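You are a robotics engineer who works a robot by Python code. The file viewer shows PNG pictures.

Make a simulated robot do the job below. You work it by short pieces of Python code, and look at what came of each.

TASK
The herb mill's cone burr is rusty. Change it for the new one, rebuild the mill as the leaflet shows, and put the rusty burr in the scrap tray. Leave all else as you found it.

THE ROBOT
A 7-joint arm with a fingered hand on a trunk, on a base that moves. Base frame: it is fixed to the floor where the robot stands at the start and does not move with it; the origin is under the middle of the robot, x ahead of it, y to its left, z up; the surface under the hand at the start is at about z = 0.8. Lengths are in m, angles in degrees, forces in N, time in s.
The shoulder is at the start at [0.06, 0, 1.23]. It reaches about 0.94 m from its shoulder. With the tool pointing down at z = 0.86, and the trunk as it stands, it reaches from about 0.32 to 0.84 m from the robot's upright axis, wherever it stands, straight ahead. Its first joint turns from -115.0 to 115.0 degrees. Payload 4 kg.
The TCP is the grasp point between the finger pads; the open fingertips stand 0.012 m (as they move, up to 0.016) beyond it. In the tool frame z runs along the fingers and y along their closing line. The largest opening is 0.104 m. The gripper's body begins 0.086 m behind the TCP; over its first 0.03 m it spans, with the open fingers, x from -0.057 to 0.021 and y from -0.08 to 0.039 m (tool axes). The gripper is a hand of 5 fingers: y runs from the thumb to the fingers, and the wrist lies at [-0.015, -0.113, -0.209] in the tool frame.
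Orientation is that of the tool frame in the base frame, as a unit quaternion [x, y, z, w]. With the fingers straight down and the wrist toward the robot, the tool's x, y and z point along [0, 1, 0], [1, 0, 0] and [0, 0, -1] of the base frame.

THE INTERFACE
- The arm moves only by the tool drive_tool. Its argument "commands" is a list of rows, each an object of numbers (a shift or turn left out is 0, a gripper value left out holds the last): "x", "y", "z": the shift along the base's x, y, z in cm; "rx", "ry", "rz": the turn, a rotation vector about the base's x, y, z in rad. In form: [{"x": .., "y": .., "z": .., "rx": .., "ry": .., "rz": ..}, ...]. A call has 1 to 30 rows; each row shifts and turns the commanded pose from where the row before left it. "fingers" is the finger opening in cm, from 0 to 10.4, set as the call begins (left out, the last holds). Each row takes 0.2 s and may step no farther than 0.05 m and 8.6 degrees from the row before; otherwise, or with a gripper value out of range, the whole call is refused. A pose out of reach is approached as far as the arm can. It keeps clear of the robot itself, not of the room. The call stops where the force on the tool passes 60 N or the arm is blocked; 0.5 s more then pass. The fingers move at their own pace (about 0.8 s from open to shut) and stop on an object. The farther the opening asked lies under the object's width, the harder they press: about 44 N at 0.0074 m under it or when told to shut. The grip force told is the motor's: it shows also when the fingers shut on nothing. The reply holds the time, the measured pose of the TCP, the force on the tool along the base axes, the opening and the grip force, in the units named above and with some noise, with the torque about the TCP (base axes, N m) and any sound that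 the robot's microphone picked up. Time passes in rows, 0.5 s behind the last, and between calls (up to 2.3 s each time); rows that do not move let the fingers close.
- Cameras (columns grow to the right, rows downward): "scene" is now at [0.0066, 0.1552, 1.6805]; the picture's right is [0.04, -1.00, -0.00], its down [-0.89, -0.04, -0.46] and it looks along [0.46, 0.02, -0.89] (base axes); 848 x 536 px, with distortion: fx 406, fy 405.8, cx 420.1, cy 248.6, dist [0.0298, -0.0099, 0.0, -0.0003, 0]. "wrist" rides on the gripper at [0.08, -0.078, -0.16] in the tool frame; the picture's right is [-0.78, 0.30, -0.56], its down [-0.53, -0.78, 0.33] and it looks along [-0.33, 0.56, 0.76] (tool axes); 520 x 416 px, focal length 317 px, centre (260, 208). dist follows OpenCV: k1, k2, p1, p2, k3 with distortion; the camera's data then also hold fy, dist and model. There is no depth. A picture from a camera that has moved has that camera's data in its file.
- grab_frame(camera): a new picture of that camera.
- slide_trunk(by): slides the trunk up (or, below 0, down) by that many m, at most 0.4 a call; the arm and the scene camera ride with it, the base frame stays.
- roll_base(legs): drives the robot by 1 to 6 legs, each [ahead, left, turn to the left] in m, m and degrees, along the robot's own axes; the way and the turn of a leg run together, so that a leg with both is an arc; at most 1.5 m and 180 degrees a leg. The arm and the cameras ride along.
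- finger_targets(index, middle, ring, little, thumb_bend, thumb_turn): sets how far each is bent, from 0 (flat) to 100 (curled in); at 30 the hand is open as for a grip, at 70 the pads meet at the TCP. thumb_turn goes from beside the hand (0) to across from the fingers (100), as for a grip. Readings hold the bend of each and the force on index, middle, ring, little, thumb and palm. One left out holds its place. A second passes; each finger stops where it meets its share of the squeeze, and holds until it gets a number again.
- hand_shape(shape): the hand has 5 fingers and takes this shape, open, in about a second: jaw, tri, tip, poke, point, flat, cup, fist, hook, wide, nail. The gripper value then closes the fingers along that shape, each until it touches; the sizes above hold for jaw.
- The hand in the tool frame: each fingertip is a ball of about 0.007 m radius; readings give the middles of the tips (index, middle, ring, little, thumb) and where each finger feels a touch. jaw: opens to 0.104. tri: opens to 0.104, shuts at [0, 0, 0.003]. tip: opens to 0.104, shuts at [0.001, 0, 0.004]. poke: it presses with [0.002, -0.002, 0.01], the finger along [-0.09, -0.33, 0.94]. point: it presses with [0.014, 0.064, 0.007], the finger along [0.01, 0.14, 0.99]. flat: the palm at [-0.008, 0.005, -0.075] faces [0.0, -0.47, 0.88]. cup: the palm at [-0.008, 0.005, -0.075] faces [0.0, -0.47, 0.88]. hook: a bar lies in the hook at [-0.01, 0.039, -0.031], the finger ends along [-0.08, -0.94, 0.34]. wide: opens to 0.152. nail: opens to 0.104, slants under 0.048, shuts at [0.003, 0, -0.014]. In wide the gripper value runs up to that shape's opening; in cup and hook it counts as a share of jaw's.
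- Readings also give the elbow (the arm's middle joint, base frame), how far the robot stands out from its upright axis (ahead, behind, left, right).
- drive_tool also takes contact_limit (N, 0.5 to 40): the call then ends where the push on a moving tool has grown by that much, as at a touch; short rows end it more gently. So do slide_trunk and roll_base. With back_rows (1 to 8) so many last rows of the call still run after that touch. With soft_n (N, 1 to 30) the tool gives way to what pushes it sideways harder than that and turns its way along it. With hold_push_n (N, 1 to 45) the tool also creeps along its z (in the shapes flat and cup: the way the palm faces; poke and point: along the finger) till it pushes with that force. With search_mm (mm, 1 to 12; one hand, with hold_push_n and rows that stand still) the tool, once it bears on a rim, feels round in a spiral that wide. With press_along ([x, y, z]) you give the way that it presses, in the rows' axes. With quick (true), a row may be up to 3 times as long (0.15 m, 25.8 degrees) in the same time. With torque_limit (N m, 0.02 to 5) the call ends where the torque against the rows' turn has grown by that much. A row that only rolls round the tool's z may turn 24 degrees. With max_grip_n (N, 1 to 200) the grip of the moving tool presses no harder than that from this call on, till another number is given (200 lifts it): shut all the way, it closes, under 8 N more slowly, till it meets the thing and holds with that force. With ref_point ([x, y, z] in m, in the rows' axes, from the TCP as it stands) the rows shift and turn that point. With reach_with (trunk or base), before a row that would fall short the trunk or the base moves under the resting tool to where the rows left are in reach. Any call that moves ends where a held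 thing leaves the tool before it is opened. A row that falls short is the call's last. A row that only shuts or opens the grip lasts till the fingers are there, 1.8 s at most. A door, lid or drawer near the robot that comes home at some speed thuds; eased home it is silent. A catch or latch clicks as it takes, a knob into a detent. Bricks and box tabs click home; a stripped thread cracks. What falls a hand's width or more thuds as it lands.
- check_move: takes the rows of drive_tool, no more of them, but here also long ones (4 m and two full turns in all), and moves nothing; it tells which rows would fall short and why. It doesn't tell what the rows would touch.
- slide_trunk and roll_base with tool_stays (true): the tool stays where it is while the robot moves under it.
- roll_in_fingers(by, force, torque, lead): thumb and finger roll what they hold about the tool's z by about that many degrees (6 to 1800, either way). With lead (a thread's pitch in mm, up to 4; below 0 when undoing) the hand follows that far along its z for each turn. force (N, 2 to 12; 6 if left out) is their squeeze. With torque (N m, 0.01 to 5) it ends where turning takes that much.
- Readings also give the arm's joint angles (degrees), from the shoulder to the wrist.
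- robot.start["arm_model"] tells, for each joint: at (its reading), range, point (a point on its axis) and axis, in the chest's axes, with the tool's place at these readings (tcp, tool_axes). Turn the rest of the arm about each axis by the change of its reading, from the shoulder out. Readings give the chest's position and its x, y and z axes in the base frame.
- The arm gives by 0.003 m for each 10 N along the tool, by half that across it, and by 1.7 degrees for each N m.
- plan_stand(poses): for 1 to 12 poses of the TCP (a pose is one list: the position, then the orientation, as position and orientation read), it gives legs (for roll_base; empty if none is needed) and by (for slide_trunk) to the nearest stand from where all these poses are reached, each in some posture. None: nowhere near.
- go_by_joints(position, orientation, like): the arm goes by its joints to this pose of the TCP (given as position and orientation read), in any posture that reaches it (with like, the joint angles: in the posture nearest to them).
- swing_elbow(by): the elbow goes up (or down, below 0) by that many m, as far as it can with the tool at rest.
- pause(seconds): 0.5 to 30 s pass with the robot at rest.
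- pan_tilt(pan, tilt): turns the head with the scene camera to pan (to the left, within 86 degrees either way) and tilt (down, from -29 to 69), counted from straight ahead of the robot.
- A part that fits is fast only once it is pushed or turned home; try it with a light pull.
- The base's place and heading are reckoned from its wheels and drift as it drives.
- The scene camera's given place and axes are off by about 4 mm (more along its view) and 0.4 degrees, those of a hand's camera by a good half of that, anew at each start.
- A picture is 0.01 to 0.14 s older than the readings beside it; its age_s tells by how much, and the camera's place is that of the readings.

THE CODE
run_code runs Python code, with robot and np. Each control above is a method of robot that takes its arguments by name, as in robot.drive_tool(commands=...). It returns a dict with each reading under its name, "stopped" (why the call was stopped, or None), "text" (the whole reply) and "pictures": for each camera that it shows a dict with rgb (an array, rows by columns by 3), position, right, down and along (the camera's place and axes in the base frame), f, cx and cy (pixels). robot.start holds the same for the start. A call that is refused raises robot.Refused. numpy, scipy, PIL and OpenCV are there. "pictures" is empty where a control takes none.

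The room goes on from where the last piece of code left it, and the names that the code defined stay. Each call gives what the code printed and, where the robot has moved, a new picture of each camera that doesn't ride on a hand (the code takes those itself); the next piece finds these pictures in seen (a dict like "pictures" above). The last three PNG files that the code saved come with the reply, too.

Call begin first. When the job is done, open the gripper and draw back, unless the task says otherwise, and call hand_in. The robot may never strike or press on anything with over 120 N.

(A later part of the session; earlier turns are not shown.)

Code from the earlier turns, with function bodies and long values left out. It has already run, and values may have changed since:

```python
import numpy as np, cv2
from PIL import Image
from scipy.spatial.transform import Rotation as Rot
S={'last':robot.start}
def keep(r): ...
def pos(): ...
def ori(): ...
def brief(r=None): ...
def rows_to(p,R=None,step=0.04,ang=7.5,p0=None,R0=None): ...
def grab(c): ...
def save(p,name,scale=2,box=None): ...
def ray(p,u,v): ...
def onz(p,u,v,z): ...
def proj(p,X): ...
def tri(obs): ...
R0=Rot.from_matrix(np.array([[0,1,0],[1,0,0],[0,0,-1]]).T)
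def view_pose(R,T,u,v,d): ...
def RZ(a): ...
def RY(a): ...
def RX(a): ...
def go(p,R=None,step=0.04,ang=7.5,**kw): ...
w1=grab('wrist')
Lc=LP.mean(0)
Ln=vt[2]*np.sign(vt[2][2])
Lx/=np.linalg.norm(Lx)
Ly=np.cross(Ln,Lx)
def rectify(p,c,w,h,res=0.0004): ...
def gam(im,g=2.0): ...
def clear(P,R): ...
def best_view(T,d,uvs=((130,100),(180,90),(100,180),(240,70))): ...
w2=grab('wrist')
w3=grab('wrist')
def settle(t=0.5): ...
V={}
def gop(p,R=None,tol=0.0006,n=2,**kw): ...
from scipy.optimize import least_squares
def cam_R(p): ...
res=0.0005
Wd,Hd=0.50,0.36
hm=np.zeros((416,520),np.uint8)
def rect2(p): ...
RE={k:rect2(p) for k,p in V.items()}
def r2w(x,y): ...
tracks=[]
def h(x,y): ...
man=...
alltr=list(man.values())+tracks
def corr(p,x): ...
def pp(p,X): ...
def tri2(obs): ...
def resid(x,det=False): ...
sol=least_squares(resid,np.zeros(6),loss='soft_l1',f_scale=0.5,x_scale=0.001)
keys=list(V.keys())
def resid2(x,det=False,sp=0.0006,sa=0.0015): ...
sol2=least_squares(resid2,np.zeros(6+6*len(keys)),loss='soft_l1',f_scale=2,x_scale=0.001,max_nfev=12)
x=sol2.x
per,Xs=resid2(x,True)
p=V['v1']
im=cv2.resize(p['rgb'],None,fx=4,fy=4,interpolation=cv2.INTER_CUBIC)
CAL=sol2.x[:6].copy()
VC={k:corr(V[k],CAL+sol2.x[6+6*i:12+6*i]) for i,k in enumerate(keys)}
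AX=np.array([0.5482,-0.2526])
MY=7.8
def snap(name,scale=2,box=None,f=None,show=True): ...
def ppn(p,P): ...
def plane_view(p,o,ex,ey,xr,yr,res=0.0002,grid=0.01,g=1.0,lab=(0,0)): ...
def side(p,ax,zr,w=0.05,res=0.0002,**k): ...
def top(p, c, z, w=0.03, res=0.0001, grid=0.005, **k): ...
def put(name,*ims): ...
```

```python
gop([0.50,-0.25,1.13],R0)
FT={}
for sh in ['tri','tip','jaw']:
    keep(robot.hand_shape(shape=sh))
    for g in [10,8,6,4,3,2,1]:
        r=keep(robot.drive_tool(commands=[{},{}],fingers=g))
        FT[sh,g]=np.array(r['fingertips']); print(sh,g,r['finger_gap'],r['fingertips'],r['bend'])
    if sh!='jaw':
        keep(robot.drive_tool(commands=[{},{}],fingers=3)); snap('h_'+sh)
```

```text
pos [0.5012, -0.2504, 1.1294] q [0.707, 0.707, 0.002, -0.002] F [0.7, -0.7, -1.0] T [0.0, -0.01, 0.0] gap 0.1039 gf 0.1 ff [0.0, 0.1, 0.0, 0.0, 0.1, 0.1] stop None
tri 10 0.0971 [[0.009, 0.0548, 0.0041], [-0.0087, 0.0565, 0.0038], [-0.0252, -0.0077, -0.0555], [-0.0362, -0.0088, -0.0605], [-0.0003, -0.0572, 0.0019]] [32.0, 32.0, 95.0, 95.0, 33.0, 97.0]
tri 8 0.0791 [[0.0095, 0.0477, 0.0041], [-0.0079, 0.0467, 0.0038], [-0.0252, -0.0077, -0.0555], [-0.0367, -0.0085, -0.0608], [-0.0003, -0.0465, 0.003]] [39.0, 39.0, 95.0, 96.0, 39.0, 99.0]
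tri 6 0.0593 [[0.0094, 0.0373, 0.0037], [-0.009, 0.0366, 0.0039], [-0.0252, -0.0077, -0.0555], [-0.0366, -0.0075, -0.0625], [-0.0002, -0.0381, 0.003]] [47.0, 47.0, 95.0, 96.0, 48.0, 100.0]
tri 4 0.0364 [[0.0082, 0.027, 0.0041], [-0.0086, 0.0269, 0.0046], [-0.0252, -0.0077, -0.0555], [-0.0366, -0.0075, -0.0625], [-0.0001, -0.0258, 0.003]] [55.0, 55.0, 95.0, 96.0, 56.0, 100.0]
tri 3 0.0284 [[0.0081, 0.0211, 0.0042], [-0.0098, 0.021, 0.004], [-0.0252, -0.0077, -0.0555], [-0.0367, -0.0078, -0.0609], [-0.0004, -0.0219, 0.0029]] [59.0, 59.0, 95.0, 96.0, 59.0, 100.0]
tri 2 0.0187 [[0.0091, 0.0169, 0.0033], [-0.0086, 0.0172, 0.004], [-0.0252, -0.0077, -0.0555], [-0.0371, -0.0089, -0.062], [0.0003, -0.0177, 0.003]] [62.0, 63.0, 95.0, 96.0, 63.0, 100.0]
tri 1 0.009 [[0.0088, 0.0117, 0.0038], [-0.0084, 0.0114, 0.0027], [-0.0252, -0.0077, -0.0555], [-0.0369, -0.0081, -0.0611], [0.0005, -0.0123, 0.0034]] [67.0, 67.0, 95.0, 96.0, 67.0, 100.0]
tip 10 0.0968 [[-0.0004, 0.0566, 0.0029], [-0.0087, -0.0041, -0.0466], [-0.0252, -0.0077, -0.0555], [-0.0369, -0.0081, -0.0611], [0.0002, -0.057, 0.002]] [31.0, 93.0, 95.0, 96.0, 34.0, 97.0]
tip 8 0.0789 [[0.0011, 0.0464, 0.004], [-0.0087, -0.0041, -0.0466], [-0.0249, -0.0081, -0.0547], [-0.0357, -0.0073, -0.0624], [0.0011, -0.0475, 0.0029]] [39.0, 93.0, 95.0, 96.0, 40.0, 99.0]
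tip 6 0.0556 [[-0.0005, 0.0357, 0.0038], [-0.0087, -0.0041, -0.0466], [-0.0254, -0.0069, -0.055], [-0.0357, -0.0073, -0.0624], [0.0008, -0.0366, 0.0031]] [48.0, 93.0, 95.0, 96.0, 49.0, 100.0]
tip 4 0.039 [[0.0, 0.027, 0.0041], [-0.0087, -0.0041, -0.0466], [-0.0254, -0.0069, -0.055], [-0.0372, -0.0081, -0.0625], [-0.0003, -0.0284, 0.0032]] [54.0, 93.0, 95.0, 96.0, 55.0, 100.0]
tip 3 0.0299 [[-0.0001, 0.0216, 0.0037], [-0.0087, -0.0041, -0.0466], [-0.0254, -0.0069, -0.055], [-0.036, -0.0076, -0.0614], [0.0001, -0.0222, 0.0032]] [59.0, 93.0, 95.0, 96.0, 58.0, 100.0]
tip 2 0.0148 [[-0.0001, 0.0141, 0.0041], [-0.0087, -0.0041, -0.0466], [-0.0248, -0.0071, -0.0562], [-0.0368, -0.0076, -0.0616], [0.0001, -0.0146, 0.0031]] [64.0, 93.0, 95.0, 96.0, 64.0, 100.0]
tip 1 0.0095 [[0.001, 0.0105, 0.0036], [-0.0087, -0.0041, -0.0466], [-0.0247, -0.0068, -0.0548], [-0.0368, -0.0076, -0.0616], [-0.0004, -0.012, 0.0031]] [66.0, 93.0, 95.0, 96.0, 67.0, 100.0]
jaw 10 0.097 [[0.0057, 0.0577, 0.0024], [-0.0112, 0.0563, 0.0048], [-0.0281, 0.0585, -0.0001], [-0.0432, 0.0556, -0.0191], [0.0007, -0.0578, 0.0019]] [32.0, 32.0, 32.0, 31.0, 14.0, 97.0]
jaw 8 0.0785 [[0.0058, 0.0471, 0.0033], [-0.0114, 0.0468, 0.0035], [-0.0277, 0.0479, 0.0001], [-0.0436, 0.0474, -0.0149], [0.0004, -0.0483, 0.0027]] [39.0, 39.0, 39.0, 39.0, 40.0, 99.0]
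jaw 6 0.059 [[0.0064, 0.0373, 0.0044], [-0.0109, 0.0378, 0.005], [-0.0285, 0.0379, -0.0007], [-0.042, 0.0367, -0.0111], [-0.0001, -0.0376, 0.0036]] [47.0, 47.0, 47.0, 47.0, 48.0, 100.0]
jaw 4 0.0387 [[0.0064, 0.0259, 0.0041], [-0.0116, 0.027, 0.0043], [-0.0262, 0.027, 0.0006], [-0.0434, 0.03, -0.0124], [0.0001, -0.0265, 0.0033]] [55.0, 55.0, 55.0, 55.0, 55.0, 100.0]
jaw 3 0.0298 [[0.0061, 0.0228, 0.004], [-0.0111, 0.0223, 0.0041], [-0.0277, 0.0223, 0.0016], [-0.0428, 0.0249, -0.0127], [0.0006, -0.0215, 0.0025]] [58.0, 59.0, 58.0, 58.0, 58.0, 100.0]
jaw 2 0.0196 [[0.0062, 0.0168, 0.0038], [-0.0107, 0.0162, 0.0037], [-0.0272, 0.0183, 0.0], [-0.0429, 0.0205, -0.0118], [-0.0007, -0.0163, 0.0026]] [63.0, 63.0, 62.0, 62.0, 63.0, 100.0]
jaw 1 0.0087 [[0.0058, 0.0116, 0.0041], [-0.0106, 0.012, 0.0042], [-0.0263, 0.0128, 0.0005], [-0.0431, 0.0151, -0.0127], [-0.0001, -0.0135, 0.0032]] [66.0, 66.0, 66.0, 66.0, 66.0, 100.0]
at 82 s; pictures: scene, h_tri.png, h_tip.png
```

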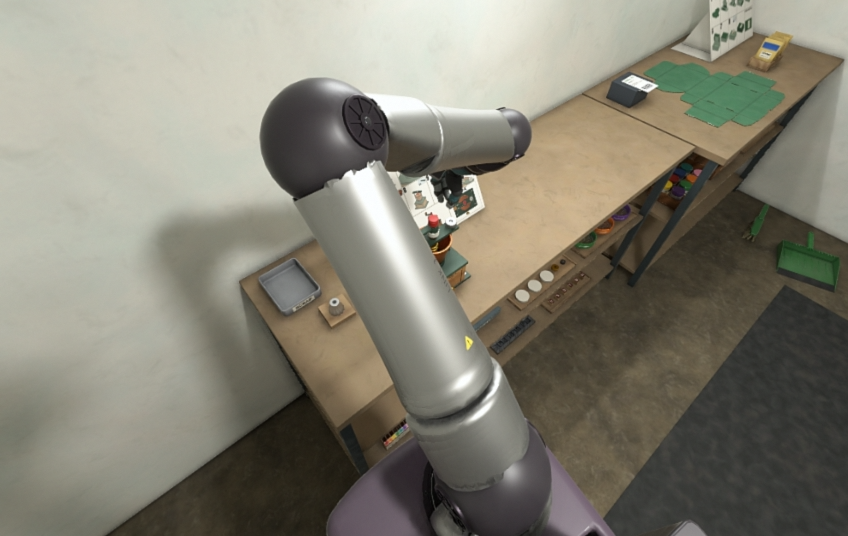

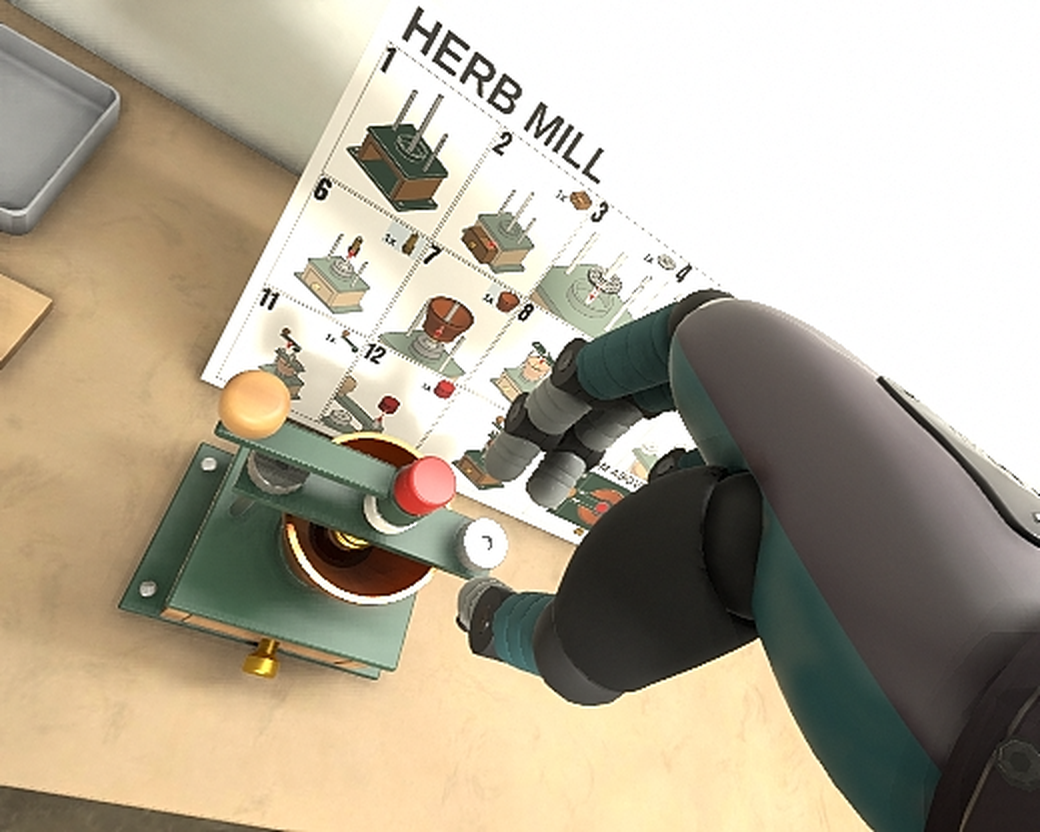

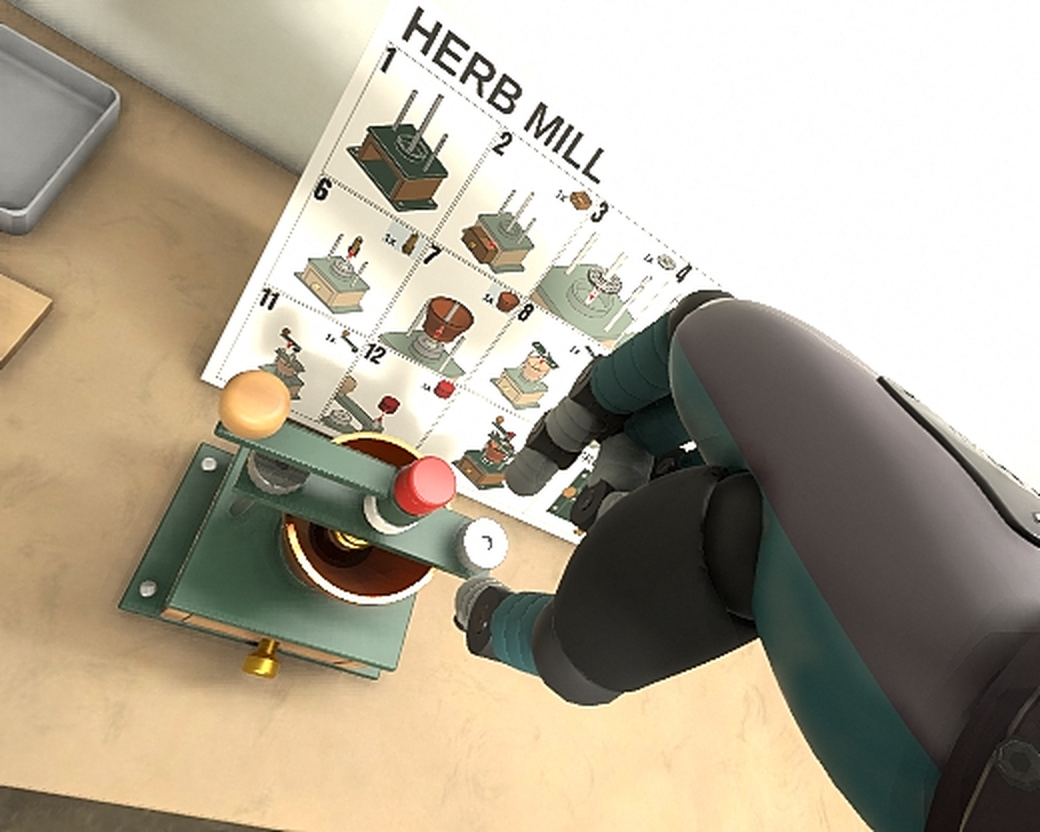

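```python
keep(robot.hand_shape(shape='tri'))
RM=RZ(MY)*R0
keep(robot.drive_tool(commands=rows_to([AX[0],AX[1],1.085],RM),fingers=5)); brief()
for rows in ([{}],[{}],[{},{}],[dict(x=0.1)],[dict(x=0.1)],[dict(x=-0.1)],[dict(x=-0.1)],[dict(y=0.05)],[dict(y=0.05)],[dict(y=-0.1)],[dict(z=-0.5)],[dict(z=-0.5)],[dict(z=0.5)],[dict(z=0.5)]):
    p0=pos(); r=keep(robot.drive_tool(commands=rows)); print(rows,(pos()-p0)*1000,pos(),np.degrees((ori()*RM.inv()).as_rotvec()))
```

```text
pos [0.5491, -0.2539, 1.0864] q [0.657, 0.754, -0.001, 0.0] F [0.8, -0.5, -0.7] T [-0.01, -0.01, -0.01] gap 0.0548 gf 0.0 ff [0.0, 0.0, 0.1, 0.0, 0.0, 0.0] stop None
[{}] [ 0.   0.3 -0.2] [ 0.5491 -0.2536  1.0862] [-0.1617 -0.011   0.0653]
[{}] [0. 0. 0.] [ 0.5491 -0.2536  1.0862] [-0.1617 -0.011   0.0653]
[{}, {}] [ 0.  -0.1  0. ] [ 0.5491 -0.2537  1.0862] [-0.1617 -0.011   0.0653]
[{'x': 0.1}] [ 1.3  1.9 -0.3] [ 0.5504 -0.2518  1.0859] [-0.1617 -0.011   0.0653]
[{'x': 0.1}] [-0.1 -0.4 -0.6] [ 0.5503 -0.2522  1.0853] [-0.1617 -0.011   0.0653]
[{'x': -0.1}] [-0.3 -0.4  0.3] [ 0.55   -0.2526  1.0856] [-0.1617 -0.011   0.0653]
[{'x': -0.1}] [-1.7  1.8 -0.4] [ 0.5483 -0.2508  1.0852] [-0.1617 -0.011   0.0653]
[{'y': 0.05}] [0.1 0.1 0. ] [ 0.5484 -0.2507  1.0852] [-0.1617 -0.011   0.0653]
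[{'y': 0.05}] [0. 0. 0.] [ 0.5484 -0.2507  1.0852] [-0.1617 -0.011   0.0653]
[{'y': -0.1}] [ 2.3 -1.3 -0.3] [ 0.5507 -0.252   1.0849] [-0.1617 -0.011   0.0653]
[{'z': -0.5}] [-0.1  0.9 -4.4] [ 0.5506 -0.2511  1.0805] [-0.1617 -0.011   0.0653]
[{'z': -0.5}] [-1.8 -2.  -4.8] [ 0.5488 -0.2531  1.0757] [0.     0.     0.0653]
[{'z': 0.5}] [-0.2  2.2  3.9] [ 0.5486 -0.2509  1.0796] [-0.1617 -0.011  -0.0964]
[{'z': 0.5}] [-0.5 -2.5  4.8] [ 0.5481 -0.2534  1.0844] [-0.1617 -0.011  -0.0964]
at 92 s; pictures: scene
```

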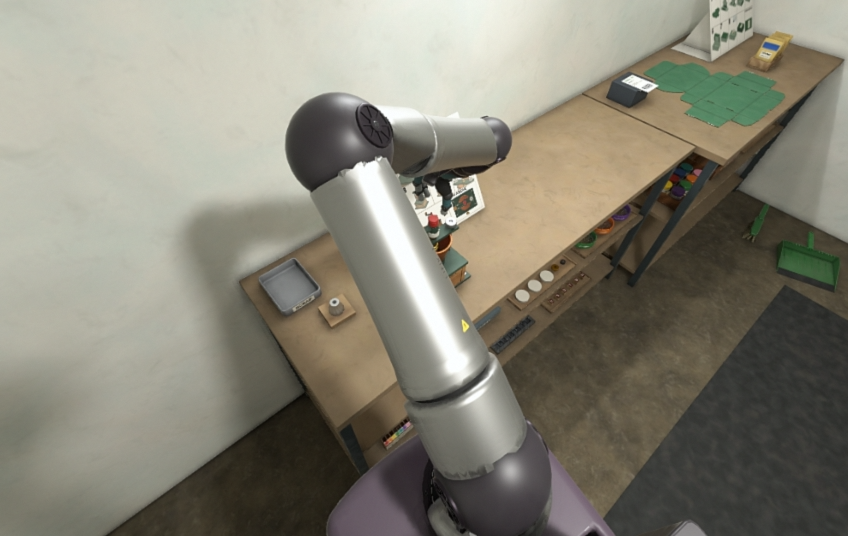

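```python
def gray(p): return cv2.cvtColor(p['rgb'],cv2.COLOR_RGB2GRAY)
ref=grab('wrist'); g0=gray(ref)
m=255-cv2.dilate(hm,np.ones((31,31))); m[:, 330:]=0; m[200:400,200:]=0
pts=cv2.goodFeaturesToTrack(g0,150,0.02,8,mask=m)
# keep leaflet points
Pw=[];pk=[]
rc=corr(ref,CAL)
for (u,v) in pts[:,0]:
    o,d=ray(rc,u,v); X=o+d*((Lc+[0.008,0,0]-o)@Ln)/(d@Ln)
    if X[2]>0.87 and abs((X-Lc)@Lx)<0.19 and v<190: Pw.append(X);pk.append((u,v))
Pw=np.array(Pw);pk=np.array(pk,np.float32); print(len(pk))
for rows in ([dict(x=0.1)],[dict(x=0.1)],[dict(x=-0.1)],[dict(x=-0.1)],[dict(y=0.1)],[dict(y=-0.1)],[dict(z=-0.5)],[dict(z=0.5)],[dict(z=-0.5)],[dict(z=0.5)]):
    r=keep(robot.drive_tool(commands=rows+[{}])); p=grab('wrist'); pc=corr(p,CAL)
    q,st,_=cv2.calcOpticalFlowPyrLK(g0,gray(p),pk.reshape(-1,1,2),None,winSize=(15,15))
    obs=np.median(q[:,0]-pk,0); pred=np.median(np.array(ppn(pc,Pw)).T-pk,0)
    print(rows,(p['position']-ref['position'])*1000,'obs',obs,'pred from readings',pred, r['joint angles'],r['chest position'])
```

```text
88
[{'x': 0.1}] [0.2 0.1 0. ] obs [-0.1035  0.4558] pred from readings [0.0163 0.3206] [-1.5, 49.2, -56.6, 94.6, -91.8, -60.2, 82.0] [0.0019, -0.0007, 1.2304]
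[{'x': 0.1}] [-1.1  0.9  0.8] obs [-0.6762  1.1427] pred from readings [0.708 0.617] [-1.5, 49.3, -56.6, 94.4, -91.8, -60.2, 82.2] [0.0019, -0.0007, 1.2304]
[{'x': -0.1}] [-1.1  0.9  0.8] obs [-0.624   1.1493] pred from readings [0.7082 0.5986] [-1.5, 49.3, -56.6, 94.4, -91.8, -60.2, 82.2] [0.0019, -0.0007, 1.2304]
[{'x': -0.1}] [-2.4  1.   0.4] obs [-0.5143 -0.3652] pred from readings [1.066  0.2526] [-1.3, 49.2, -56.6, 94.6, -91.8, -60.2, 81.9] [0.0018, -0.0007, 1.2304]
[{'y': 0.1}] [-1.7  1.2 -0.4] obs [-0.0036 -0.1379] pred from readings [ 2.1084 -0.0612] [-1.4, 49.3, -56.5, 94.7, -91.7, -60.2, 81.9] [0.0019, -0.0007, 1.2304]
[{'y': -0.1}] [-1.9  1.1 -0.3] obs [ 0.299 -0.2  ] pred from readings [ 2.1388 -0.2078] [-1.4, 49.2, -56.5, 94.7, -91.7, -60.2, 81.8] [0.0019, -0.0007, 1.2304]
[{'z': -0.5}] [-1.3  1.9 -5.2] obs [ 2.1878 -1.6059] pred from readings [ 4.2561 -1.4326] [-1.3, 49.6, -56.2, 94.8, -91.2, -59.9, 81.3] [0.0019, -0.0007, 1.2304]
[{'z': 0.5}] [-1.3  1.1  0.1] obs [0.1959 0.0867] pred from readings [2.0527 0.3112] [-1.5, 49.1, -56.6, 94.7, -91.8, -60.1, 81.9] [0.0019, -0.0007, 1.2304]
[{'z': -0.5}] [-2.1  1.3 -3.8] obs [ 1.9174 -1.6201] pred from readings [ 3.5506 -1.44  ] [-1.2, 49.6, -56.2, 94.8, -91.2, -59.9, 81.4] [0.0019, -0.0007, 1.2304]
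[{'z': 0.5}] [-1.6  0.5  0.7] obs [0.6861 0.0366] pred from readings [0.5714 0.6157] [-1.5, 49.1, -56.5, 94.8, -91.8, -60.0, 81.9] [0.0018, -0.0006, 1.2304]
at 98 s; pictures: scene
```

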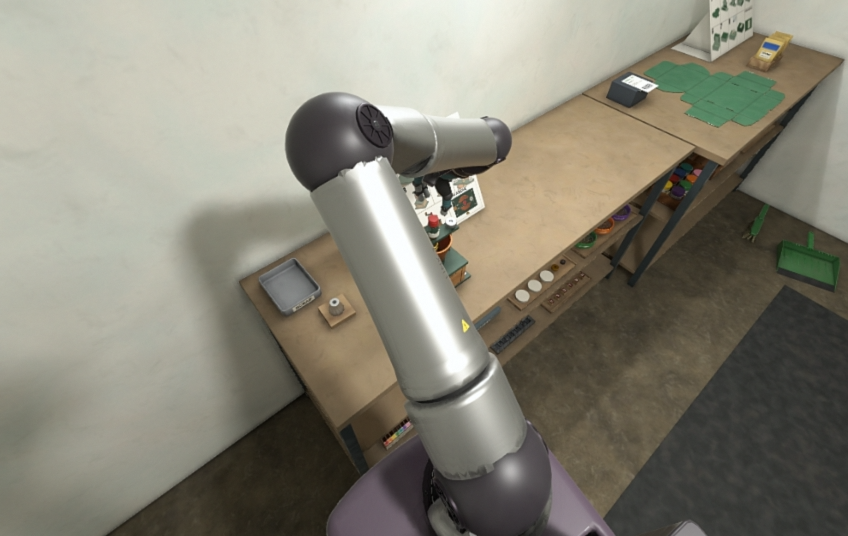

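```python
K={'p':pos().copy(),'v':np.ones(3)*0.001**2,'R':ori(),'vr':0.15**2,'lastp':pos().copy()}
def kupd(r):
    z=np.array(r['position'])
    if np.linalg.norm(z-K['lastp'])>0.0004 and np.linalg.norm(r['force'])<3.5:
        if np.abs(z-K['p']).max()>0.005:
            print('!! estimate off',(z-K['p'])*1000); K['v']=np.ones(3)*0.01**2
        g=K['v']/(K['v']+0.001**2); K['p']=K['p']+g*(z-K['p']); K['v']=(1-g)*K['v']
        e=(ori()*K['R'].inv())
        if np.degrees(e.magnitude())>1.0: K['vr']=4
        g=K['vr']/(K['vr']+0.15**2); K['R']=Rot.from_rotvec(e.as_rotvec()*g)*K['R']; K['vr']*=(1-g)
    K['lastp']=z
def drive(rows,quiet=False,**kw):
    r=keep(robot.drive_tool(commands=rows,**kw))
    d=np.array([[w.get(a,0)/100 for a in 'xyz'] for w in rows]).sum(0)
    free=any(k in kw for k in('soft_n','hold_push_n','search_mm','ref_point'))
    if r['stopped'] or free:
        if free and not (set(kw)&{'soft_n','search_mm','ref_point'}):
            K['p']=K['p']+d; K['p'][2]=r['position'][2]; K['v']=K['v']+np.array([0.0003,0.0003,0.001])**2
        elif free or np.linalg.norm(d)<1e-6:
            K['p']=pos().copy(); K['v']=np.ones(3)*0.001**2
        else:
            u=d/np.linalg.norm(d); K['p']=K['p']+u*((pos()-K['p'])@u); K['v']=K['v']+(0.001*u)**2+0.0003**2
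        if any(w.get(a,0) and abs(w[a])>0.002 for w in rows for a in('rx','ry','rz')) or 'soft_n' in kw: K['R']=ori(); K['vr']=0.15**2
        K['lastp']=pos().copy()
    else:
        K['p']=K['p']+d; K['v']=K['v']+0.0001**2+(0.001*np.linalg.norm(d))**2
        for w in rows: K['R']=Rot.from_rotvec([w.get(a,0) for a in('rx','ry','rz')])*K['R']
        K['vr']+=0.02**2
        kupd(r)
    if not quiet: rep()
    snd=[l for l in r['text'].split('\n') if 'sound' in l.lower() or 'heard' in l.lower()]
    if snd: print('SOUND',snd)
    return r
def rep():
    r=S['last']; print('est',K['p'],'read',r['position'],'F',r.get('mean force',r['force']),'T',r['torque'],'gap',r['finger_gap'],'gf',r['grasp_force'],'ff',r['finger forces'],'STOP '+str(r['stopped']) if r['stopped'] else '')
def mv(p,R=None,step=0.04,ang=7.5,**kw):
    rows=rows_to(p,R,step,ang,p0=K['p'],R0=K['R'])
    while rows:
        r=drive(rows[:30],**kw); rows=rows[30:]
        if r['stopped']: break
    return r
def rel(dx=0,dy=0,dz=0,**kw): return mv(K['p']+np.array([dx,dy,dz]),None,**kw)
def fingers(g,n=3,**kw): return drive([{}]*n,fingers=g,**kw)
def tips(): return np.array(S['last']['fingertips'])
def snap(name,scale=2,box=None,f=None,show=True):
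    settle(); p=grab('wrist'); p['tcp']=pos(); p['R']=ori(); 
    p['position']=p['position']+(K['p']-pos()); p['est']=K['p'].copy()
    V[name]=p; VC[name]=corr(p,CAL)
    if show: save(p,f or name+'.png',scale,box)
    return VC[name]
for z in (1.09,1.08,1.07,1.06,1.055,1.05):
    mv([AX[0],AX[1],z],RM)
mv([AX[0],AX[1],1.036],RM,step=0.004,contact_limit=4)
p=snap('c1')
put('a.png',top(p,AX,1.0395))
```

```text
est [ 0.5484 -0.2529  1.0899] read [0.5485, -0.2532, 1.0899] F [0.0, -0.3, -0.6] T [0.01, 0.0, -0.04] gap 0.0481 gf 0.0 ff [0.1, 0.1, 0.0, 0.1, 0.0, 0.1] 
est [ 0.5484 -0.2528  1.0809] read [0.5487, -0.2533, 1.0826] F [0.9, -0.4, -0.4] T [0.0, 0.01, 0.03] gap 0.0481 gf 0.0 ff [0.1, 0.0, 0.0, 0.0, 0.1, 0.1] 
est [ 0.5483 -0.2527  1.0698] read [0.5484, -0.2531, 1.0694] F [1.2, 0.9, 0.7] T [0.0, 0.03, -0.01] gap 0.0481 gf 0.2 ff [0.0, 0.0, 0.0, 0.0, 0.0, 0.0] 
est [ 0.5482 -0.2527  1.06  ] read [0.5484, -0.2532, 1.0599] F [0.5, 0.0, -0.8] T [0.01, 0.02, 0.02] gap 0.0481 gf 0.0 ff [0.0, 0.0, 0.1, 0.0, 0.0, 0.1] 
est [ 0.5486 -0.2527  1.0551] read [0.5505, -0.253, 1.0558] F [0.2, -1.0, -0.2] T [0.01, 0.01, 0.0] gap 0.0481 gf 0.0 ff [0.0, 0.0, 0.1, 0.1, 0.0, 0.0] 
est [ 0.5483 -0.2526  1.05  ] read [0.5487, -0.2527, 1.0498] F [-0.2, 0.3, 0.7] T [0.03, 0.0, -0.01] gap 0.0481 gf 0.0 ff [0.0, 0.0, 0.0, 0.1, 0.0, 0.1] 
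est [ 0.5482 -0.2528  1.0361] read [0.5484, -0.2539, 1.0369] F [-0.5, -0.6, 0.3] T [-0.04, -0.01, -0.03] gap 0.0481 gf 0.1 ff [0.1, 0.0, 0.0, 0.1, 0.1, 0.1]
at 104 s; pictures: scene, c1.png, a.png
```

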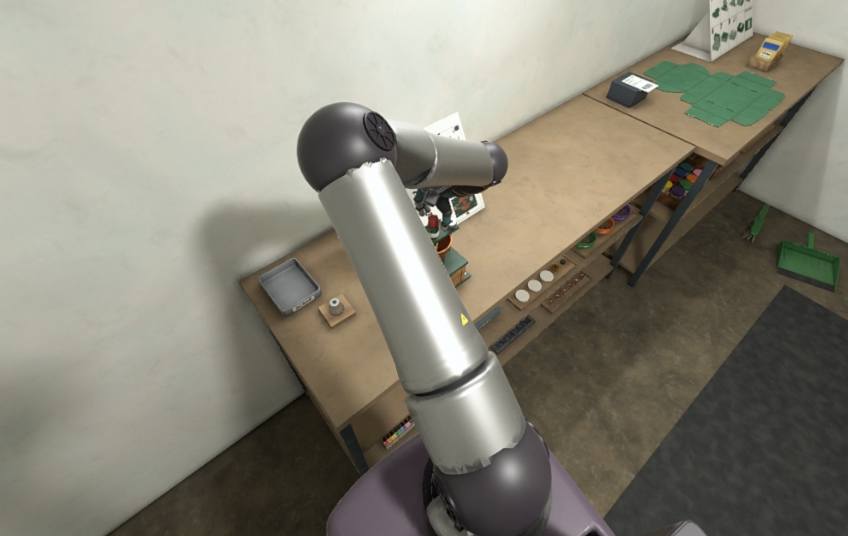

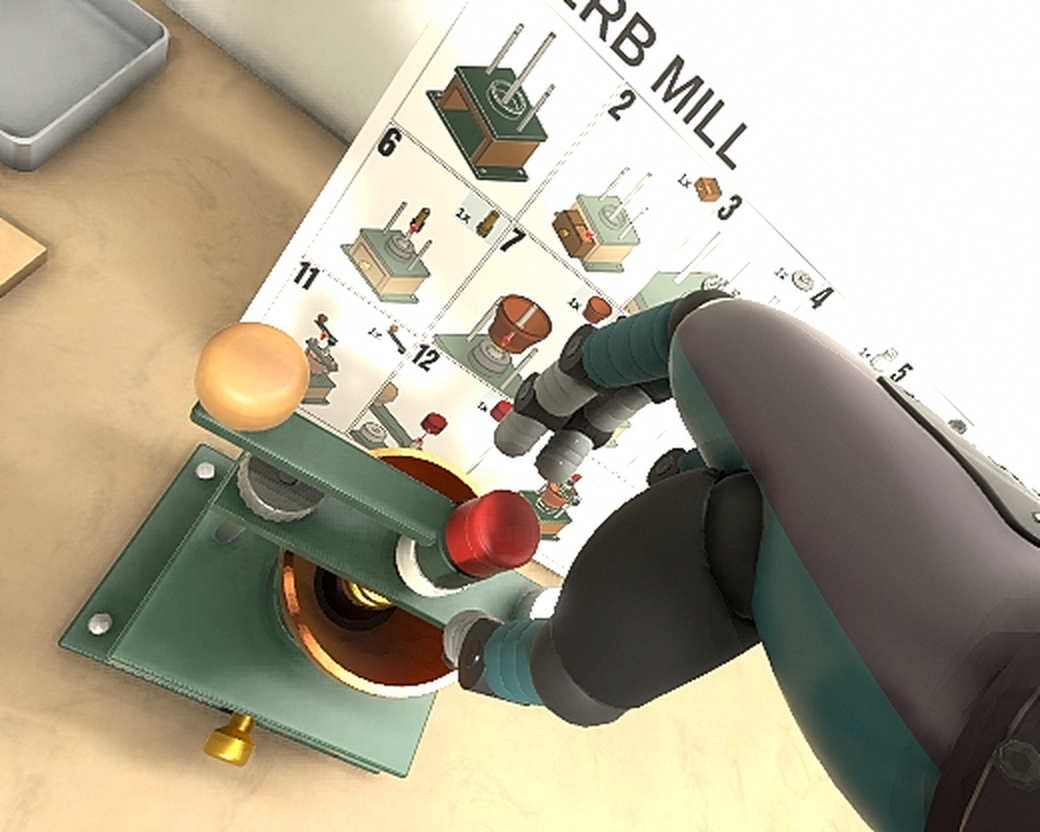

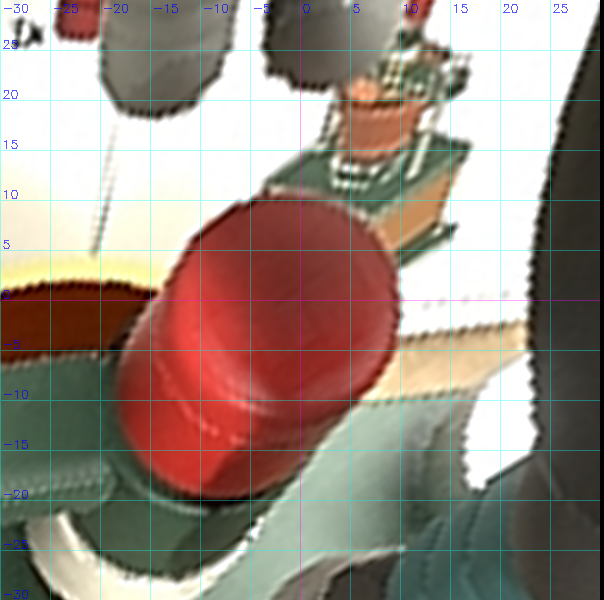

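```python
r=fingers(0,n=6,max_grip_n=12); print(r['text'])
r=rel(dz=0.004,step=0.001,contact_limit=6); print(r['text'])
p=snap('c2',3,(130,150,390,380))
```

```text
est [ 0.5483 -0.253   1.0362] read [0.5484, -0.2542, 1.0365] F [0.35, -0.11, 0.17] T [-0.02, -0.02, -0.02] gap 0.0169 gf 10.4 ff [4.9, 4.1, 0.0, 0.0, 8.3, 0.1] 
clock: 106.3
position: [0.5484, -0.2542, 1.0365]
orientation: [0.657, 0.754, -0.002, -0.001]
force: [0.2, -1.2, 0.8]
mean force: [0.35, -0.11, 0.17]
torque: [-0.02, -0.02, -0.02]
finger_gap: 0.0169
grasp_force: 10.4
shape: tri
bend: [64.0, 66.0, 100.0, 100.0, 62.0, 100.0]
finger forces: [4.9, 4.1, 0.0, 0.0, 8.3, 0.1]
fingertips: [[0.0091, 0.0153, 0.0038], [-0.0094, 0.012, 0.0028], [-0.0246, -0.0073, -0.0632], [-0.0361, -0.0072, -0.0693], [-0.0006, -0.0171, 0.0018]]
touch: [[0.0071, 0.0113, 0.0016], [-0.0056, 0.0086, 0.0037], -, -, [0.0004, -0.0125, 0.0007]]
joint angles: [1.1, 53.8, -52.4, 95.3, -86.3, -57.9, 76.2]
elbow: [0.3403, -0.0069, 1.4376]
joints allow a turn about the tool's z of: [70.0, -300.0]
trunk travel left (down, up): [-0.81, 0.18]
robot x, y, heading: [0.0027, -0.0011, -0.2]
stands out: [0.603, 0.276, 0.276, 0.333]
chest position: [0.002, -0.0008, 1.2304]
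chest axes: [[1.0, 0.0, -0.0018], [0.0, 1.0, 0.0001], [0.0018, -0.0001, 1.0]]
head pan, tilt: [-31.9, 49.9]
est [ 0.5483 -0.253   1.0373] read [0.5489, -0.2541, 1.0373] F [-2.5, -1.4, -0.3] T [-0.01, -0.02, -0.01] gap 0.0169 gf 12.4 ff [5.1, 3.8, 0.1, 0.1, 9.9, 0.0] STOP stopped in row 5: the force on the tool changed by as much as was asked; the commanded pose now lies on the row's line, as far along as the tool got
clock: 108.2
position: [0.5489, -0.2541, 1.0373]
orientation: [0.657, 0.754, -0.001, -0.001]
force: [-2.5, -1.4, -0.3]
torque: [-0.01, -0.02, -0.01]
finger_gap: 0.0169
grasp_force: 12.4
shape: tri
bend: [64.0, 66.0, 100.0, 100.0, 62.0, 100.0]
finger forces: [5.1, 3.8, 0.1, 0.1, 9.9, 0.0]
fingertips: [[0.0091, 0.0153, 0.0038], [-0.0087, 0.0129, 0.0041], [-0.0253, -0.0051, -0.0661], [-0.037, -0.0061, -0.0693], [-0.0006, -0.0171, 0.0018]]
touch: [[0.0068, 0.0103, 0.0032], [-0.0061, 0.0083, 0.0045], -, -, [-0.0001, -0.0114, 0.0022]]
joint angles: [1.0, 53.7, -52.4, 95.3, -86.3, -57.9, 76.4]
elbow: [0.3408, -0.0058, 1.4391]
joints allow a turn about the tool's z of: [70.0, -300.0]
trunk travel left (down, up): [-0.811, 0.179]
robot x, y, heading: [0.0027, -0.0011, -0.2]
stands out: [0.604, 0.276, 0.276, 0.332]
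chest position: [0.002, -0.001, 1.2304]
chest axes: [[1.0, -0.0001, -0.0018], [0.0001, 1.0, 0.0003], [0.0018, -0.0003, 1.0]]
head pan, tilt: [-31.9, 49.9]
stopped in row 5: the force on the tool changed by as much as was asked; the commanded pose now lies on the row's line, as far along as the tool got
at 109 s; pictures: scene, c2.png
```

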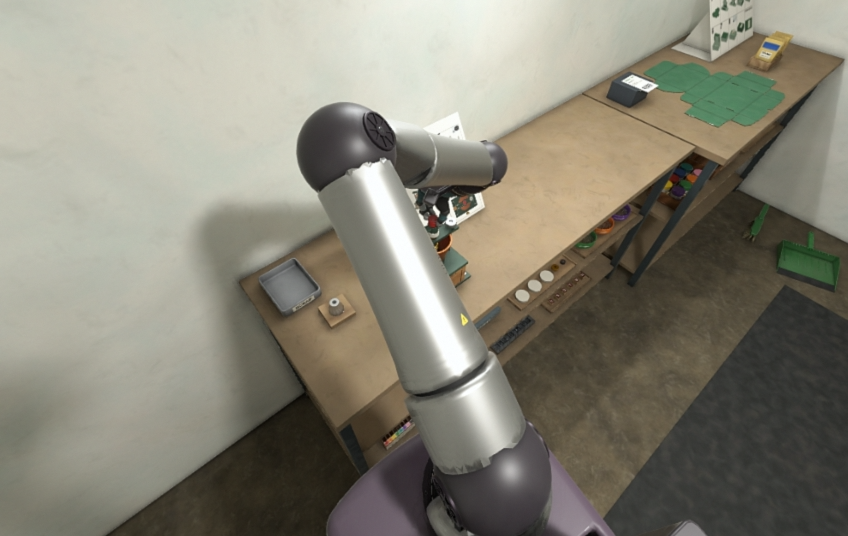

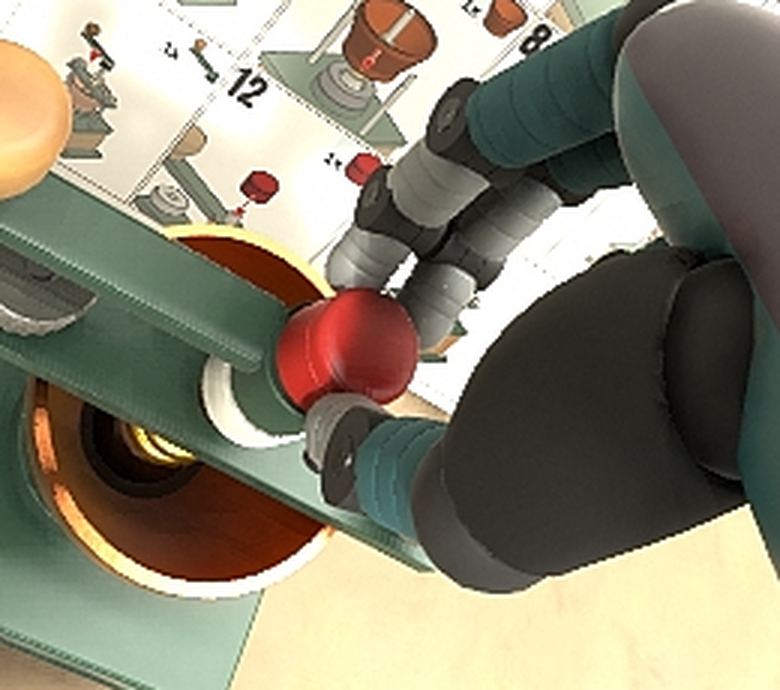

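```python
r=fingers(0,n=4,max_grip_n=25)
for i in range(10):
    r=drive([dict(z=0.08),{},{},{}])
    F=r.get('mean force',r['force'])
    if F[2]<-14: break
    if i>2 and F[2]>-1.5: break
print(r['touch'],r['fingertips'])
p=snap('c3',3,(130,150,390,380))
```

```text
est [ 0.5482 -0.2529  1.0367] read [0.548, -0.2524, 1.0362] F [-2.12, -1.2, 0.11] T [-0.03, 0.01, 0.05] gap 0.0137 gf 24.8 ff [12.5, 8.5, 0.0, 0.0, 23.0, 0.0] 
est [ 0.5482 -0.2533  1.0371] read [0.5482, -0.2552, 1.0365] F [-2.65, -1.32, 0.17] T [-0.06, -0.03, -0.03] gap 0.0129 gf 25.4 ff [12.8, 9.6, 0.0, 0.0, 23.3, 0.0] 
est [ 0.5482 -0.2533  1.0379] read [0.5482, -0.2552, 1.0369] F [-1.36, -1.67, -2.58] T [0.02, -0.01, -0.06] gap 0.0127 gf 25.2 ff [12.8, 8.8, 0.0, 0.1, 22.6, 0.0] 
est [ 0.5482 -0.2533  1.0387] read [0.5493, -0.254, 1.0378] F [-2.1, -1.91, -3.05] T [-0.04, -0.02, 0.0] gap 0.012 gf 25.1 ff [13.0, 8.1, 0.1, 0.0, 22.8, 0.0] 
est [ 0.5482 -0.2533  1.0395] read [0.5493, -0.2541, 1.038] F [-2.05, -1.11, -3.53] T [0.02, -0.03, 0.03] gap 0.0119 gf 25.0 ff [13.0, 7.8, 0.1, 0.0, 22.6, 0.0] 
est [ 0.5484 -0.2534  1.0409] read [0.5495, -0.254, 1.0423] F [-2.24, -1.39, -0.32] T [-0.04, 0.05, 0.02] gap 0.0119 gf 25.0 ff [13.6, 9.3, 0.0, 0.0, 23.2, 0.1] 
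SOUND ['heard: pop']
[[0.0081, 0.011, 0.003], [-0.0069, 0.0084, 0.0044], None, None, [0.0001, -0.0116, 0.0029]] [[0.0106, 0.0146, 0.0041], [-0.009, 0.0111, 0.0037], [-0.025, -0.004, -0.0654], [-0.037, -0.0061, -0.0693], [0.0002, -0.0162, 0.0025]]
at 115 s; pictures: scene, c3.png
```

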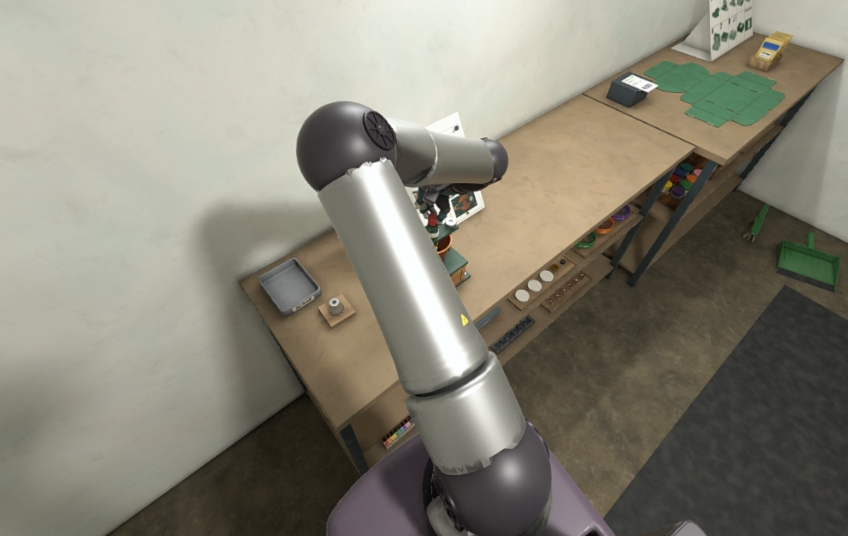

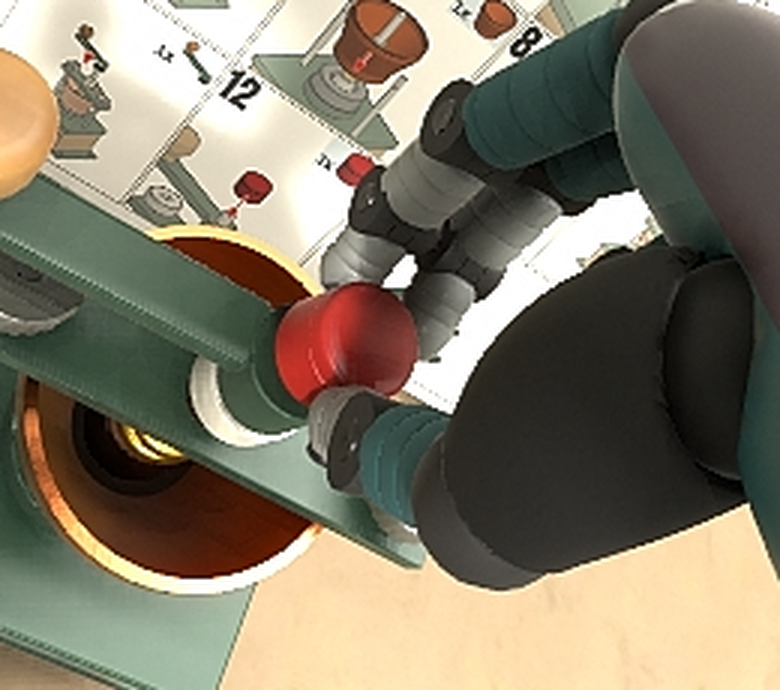

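```python
r=fingers(0,n=2,max_grip_n=12)
r=rel(dz=0.03,step=0.005,contact_limit=6)
p=snap('c4',3,(100,150,360,400))
for sp in [(0.39,0.07),(0.41,-0.095),(0.50,-0.58),(0.585,-0.46),(0.48,-0.52)]:
    t=robot.check_move(commands=rows_to([sp[0],sp[1],0.815],RM,step=0.2))['text']; print(sp,t.split('\n')[0])
for k,(u,v) in [('v2',(0,465)),('v2',(280,825)),('v4',(0,108)),('v4',(430,136)),('v3',(97,0)),('v3',(0,610))]:
    print(k,onz(VC[k],*h(u,v),0.806))
```

```text
est [ 0.5485 -0.2534  1.041 ] read [0.5489, -0.2537, 1.0415] F [-2.4, -2.81, -0.32] T [-0.04, 0.03, 0.0] gap 0.0138 gf 13.0 ff [9.4, 7.2, 0.0, 0.0, 13.1, 0.0] 
est [ 0.5485 -0.2533  1.071 ] read [0.5485, -0.2527, 1.0706] F [0.9, -0.3, -0.8] T [-0.02, 0.02, 0.01] gap 0.0149 gf 12.1 ff [10.1, 5.4, 0.0, 0.0, 11.5, 0.1] 
(0.39, 0.07) every row is in reach
(0.41, -0.095) every row is in reach
(0.5, -0.58) would fall short: row 3 (row 3: joint 4 at its end (1 is at the shoulder); short by 0.029 m and 0.0 degrees; the last pose is in reach with the trunk moved by -0.1 m; with reach_with the robot looks for a place from which the rows are in reach)
(0.585, -0.46) every row is in reach
(0.48, -0.52) every row is in reach
v2 [ 0.3818 -0.22    0.806 ]
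v2 [ 0.3968 -0.4067  0.806 ]
v4 [0.4573 0.1306 0.806 ]
v4 [0.821 0.184 0.806]
v3 [ 0.3639 -0.0788  0.806 ]
v3 [ 0.4112 -0.4323  0.806 ]
at 118 s; pictures: scene, c4.png
```

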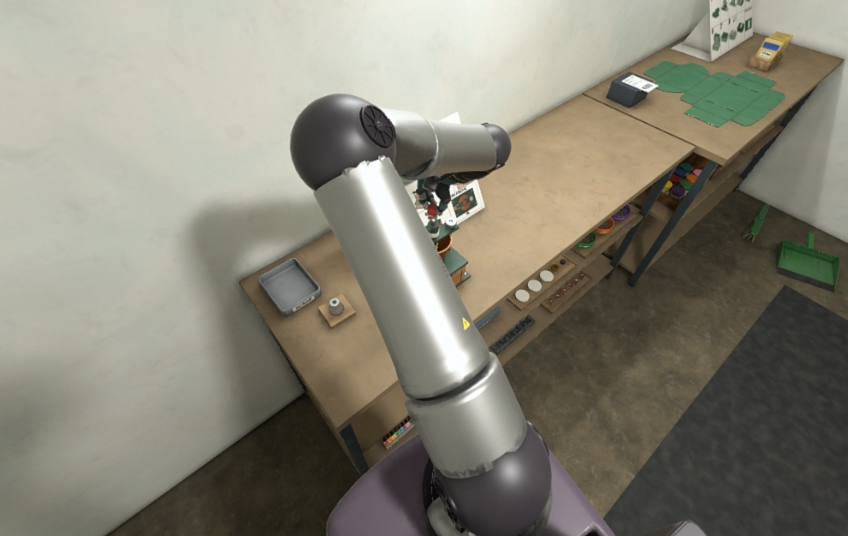

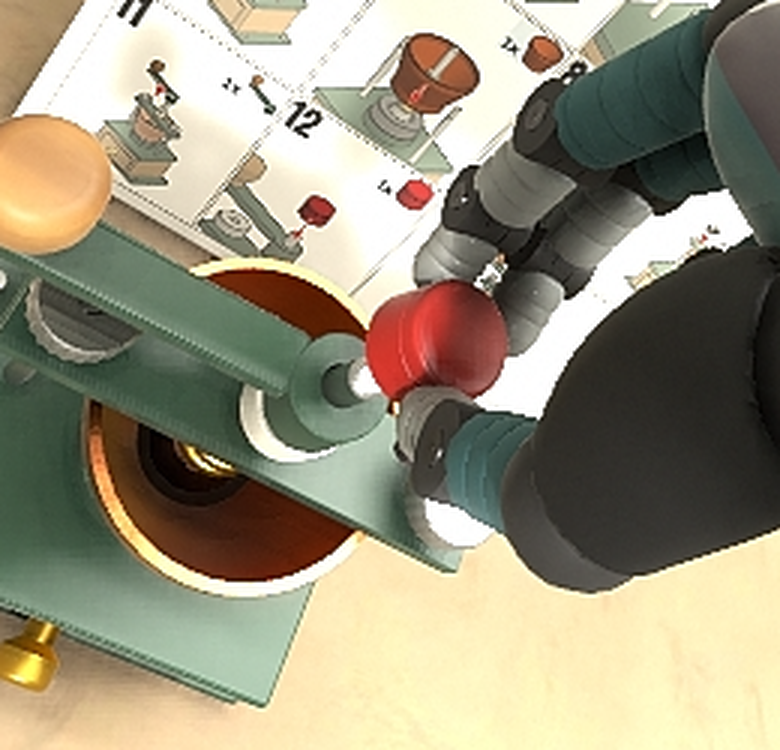

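```python
rel(dz=0.04)
mv([0.395,0.065,1.11],RM)
mv([0.395,0.065,0.84],RM)
r=mv([0.395,0.065,0.81],RM,step=0.002,contact_limit=2.5)
print(r['touch'],r['joint angles'])
p=snap('c5',3,(100,150,360,400))
```

```text
est [ 0.5484 -0.2531  1.1113] read [0.5478, -0.2517, 1.1128] F [-0.5, 0.4, 0.1] T [0.01, 0.02, 0.0] gap 0.0146 gf 8.2 ff [7.5, 3.9, 0.0, 0.0, 7.9, 0.1] 
est [0.395  0.0647 1.1104] read [0.3952, 0.0638, 1.1115] F [-0.9, 0.8, -1.0] T [0.01, 0.0, -0.01] gap 0.0152 gf 12.1 ff [9.6, 6.2, 0.0, 0.1, 10.6, 0.1] 
est [0.3953 0.0648 0.8397] read [0.3962, 0.0639, 0.8389] F [0.5, -0.5, -0.6] T [0.04, 0.01, 0.0] gap 0.0152 gf 11.6 ff [9.0, 5.3, 0.0, 0.0, 10.2, 0.0] 
est [0.3951 0.065  0.8155] read [0.3979, 0.0649, 0.8155] F [-0.7, 0.1, -0.5] T [-0.01, 0.0, -0.01] gap 0.0158 gf 9.8 ff [8.3, 3.8, 0.0, 0.1, 9.1, 0.1] STOP stopped in row 15: the force on the tool changed by as much as was asked; the commanded pose now lies on the row's line, as far along as the tool got
[[0.0073, 0.0104, 0.0027], [-0.0045, 0.009, 0.0031], None, None, [0.0013, -0.0109, 0.0009]] [-51.9, 81.8, -34.8, 128.1, -9.7, -57.2, 54.8]
at 129 s; pictures: scene, c5.png
```

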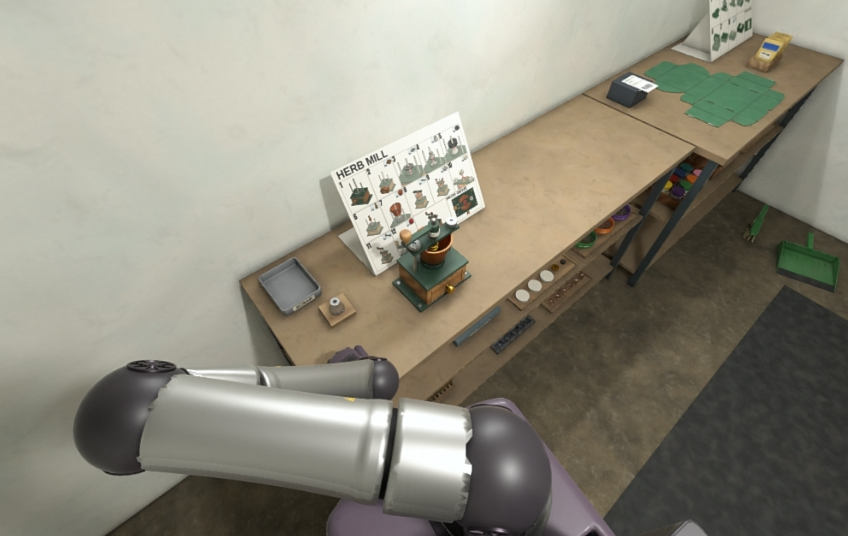

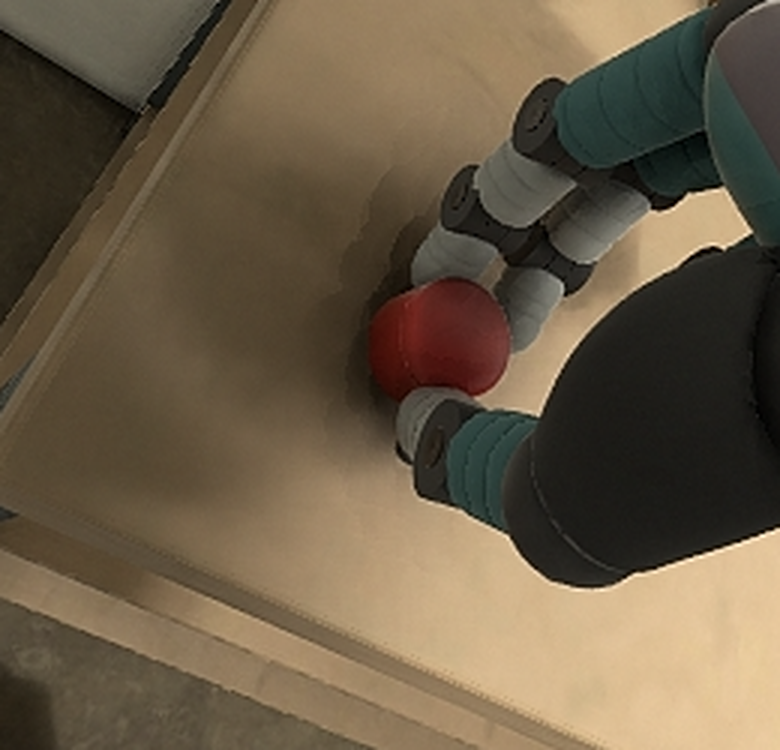

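```python
PARK={'cap':(K['p'].copy(),K['R'])}
fingers(4.2,n=3)
rel(dz=0.04,step=0.01)
p=snap('c6',show=False)
a=top(p,PARK['cap'][0],0.817,w=0.025)
mv([0.40,0.065,1.10],RM)
mv([AX[0]-0.01,AX[1]-0.03,1.08],RM)
p=snap('k0')
put('a.png',a,top(p,AX,1.022,w=0.025))
```

```text
est [0.3957 0.0648 0.8157] read [0.3978, 0.0645, 0.8158] F [-0.05, -0.09, -0.17] T [-0.03, -0.06, -0.03] gap 0.0427 gf 0.0 ff [0.0, 0.1, 0.1, 0.0, 0.1, 0.1] 
est [0.3956 0.0648 0.8554] read [0.3951, 0.0645, 0.8549] F [0.2, -1.2, -0.4] T [0.02, 0.03, 0.0] gap 0.0427 gf 0.0 ff [0.0, 0.0, 0.0, 0.1, 0.0, 0.0] 
est [0.4001 0.0647 1.0999] read [0.4006, 0.0636, 1.0998] F [0.4, -0.2, 0.7] T [-0.02, 0.0, -0.02] gap 0.0426 gf 0.2 ff [0.0, 0.0, 0.1, 0.1, 0.1, 0.0] 
est [ 0.5381 -0.2828  1.0797] read [0.5379, -0.2834, 1.0789] F [0.5, -0.1, 0.7] T [0.02, -0.02, -0.01] gap 0.0426 gf 0.1 ff [0.1, 0.1, 0.0, 0.1, 0.0, 0.0]
at 140 s; pictures: scene, k0.png, a.png
```

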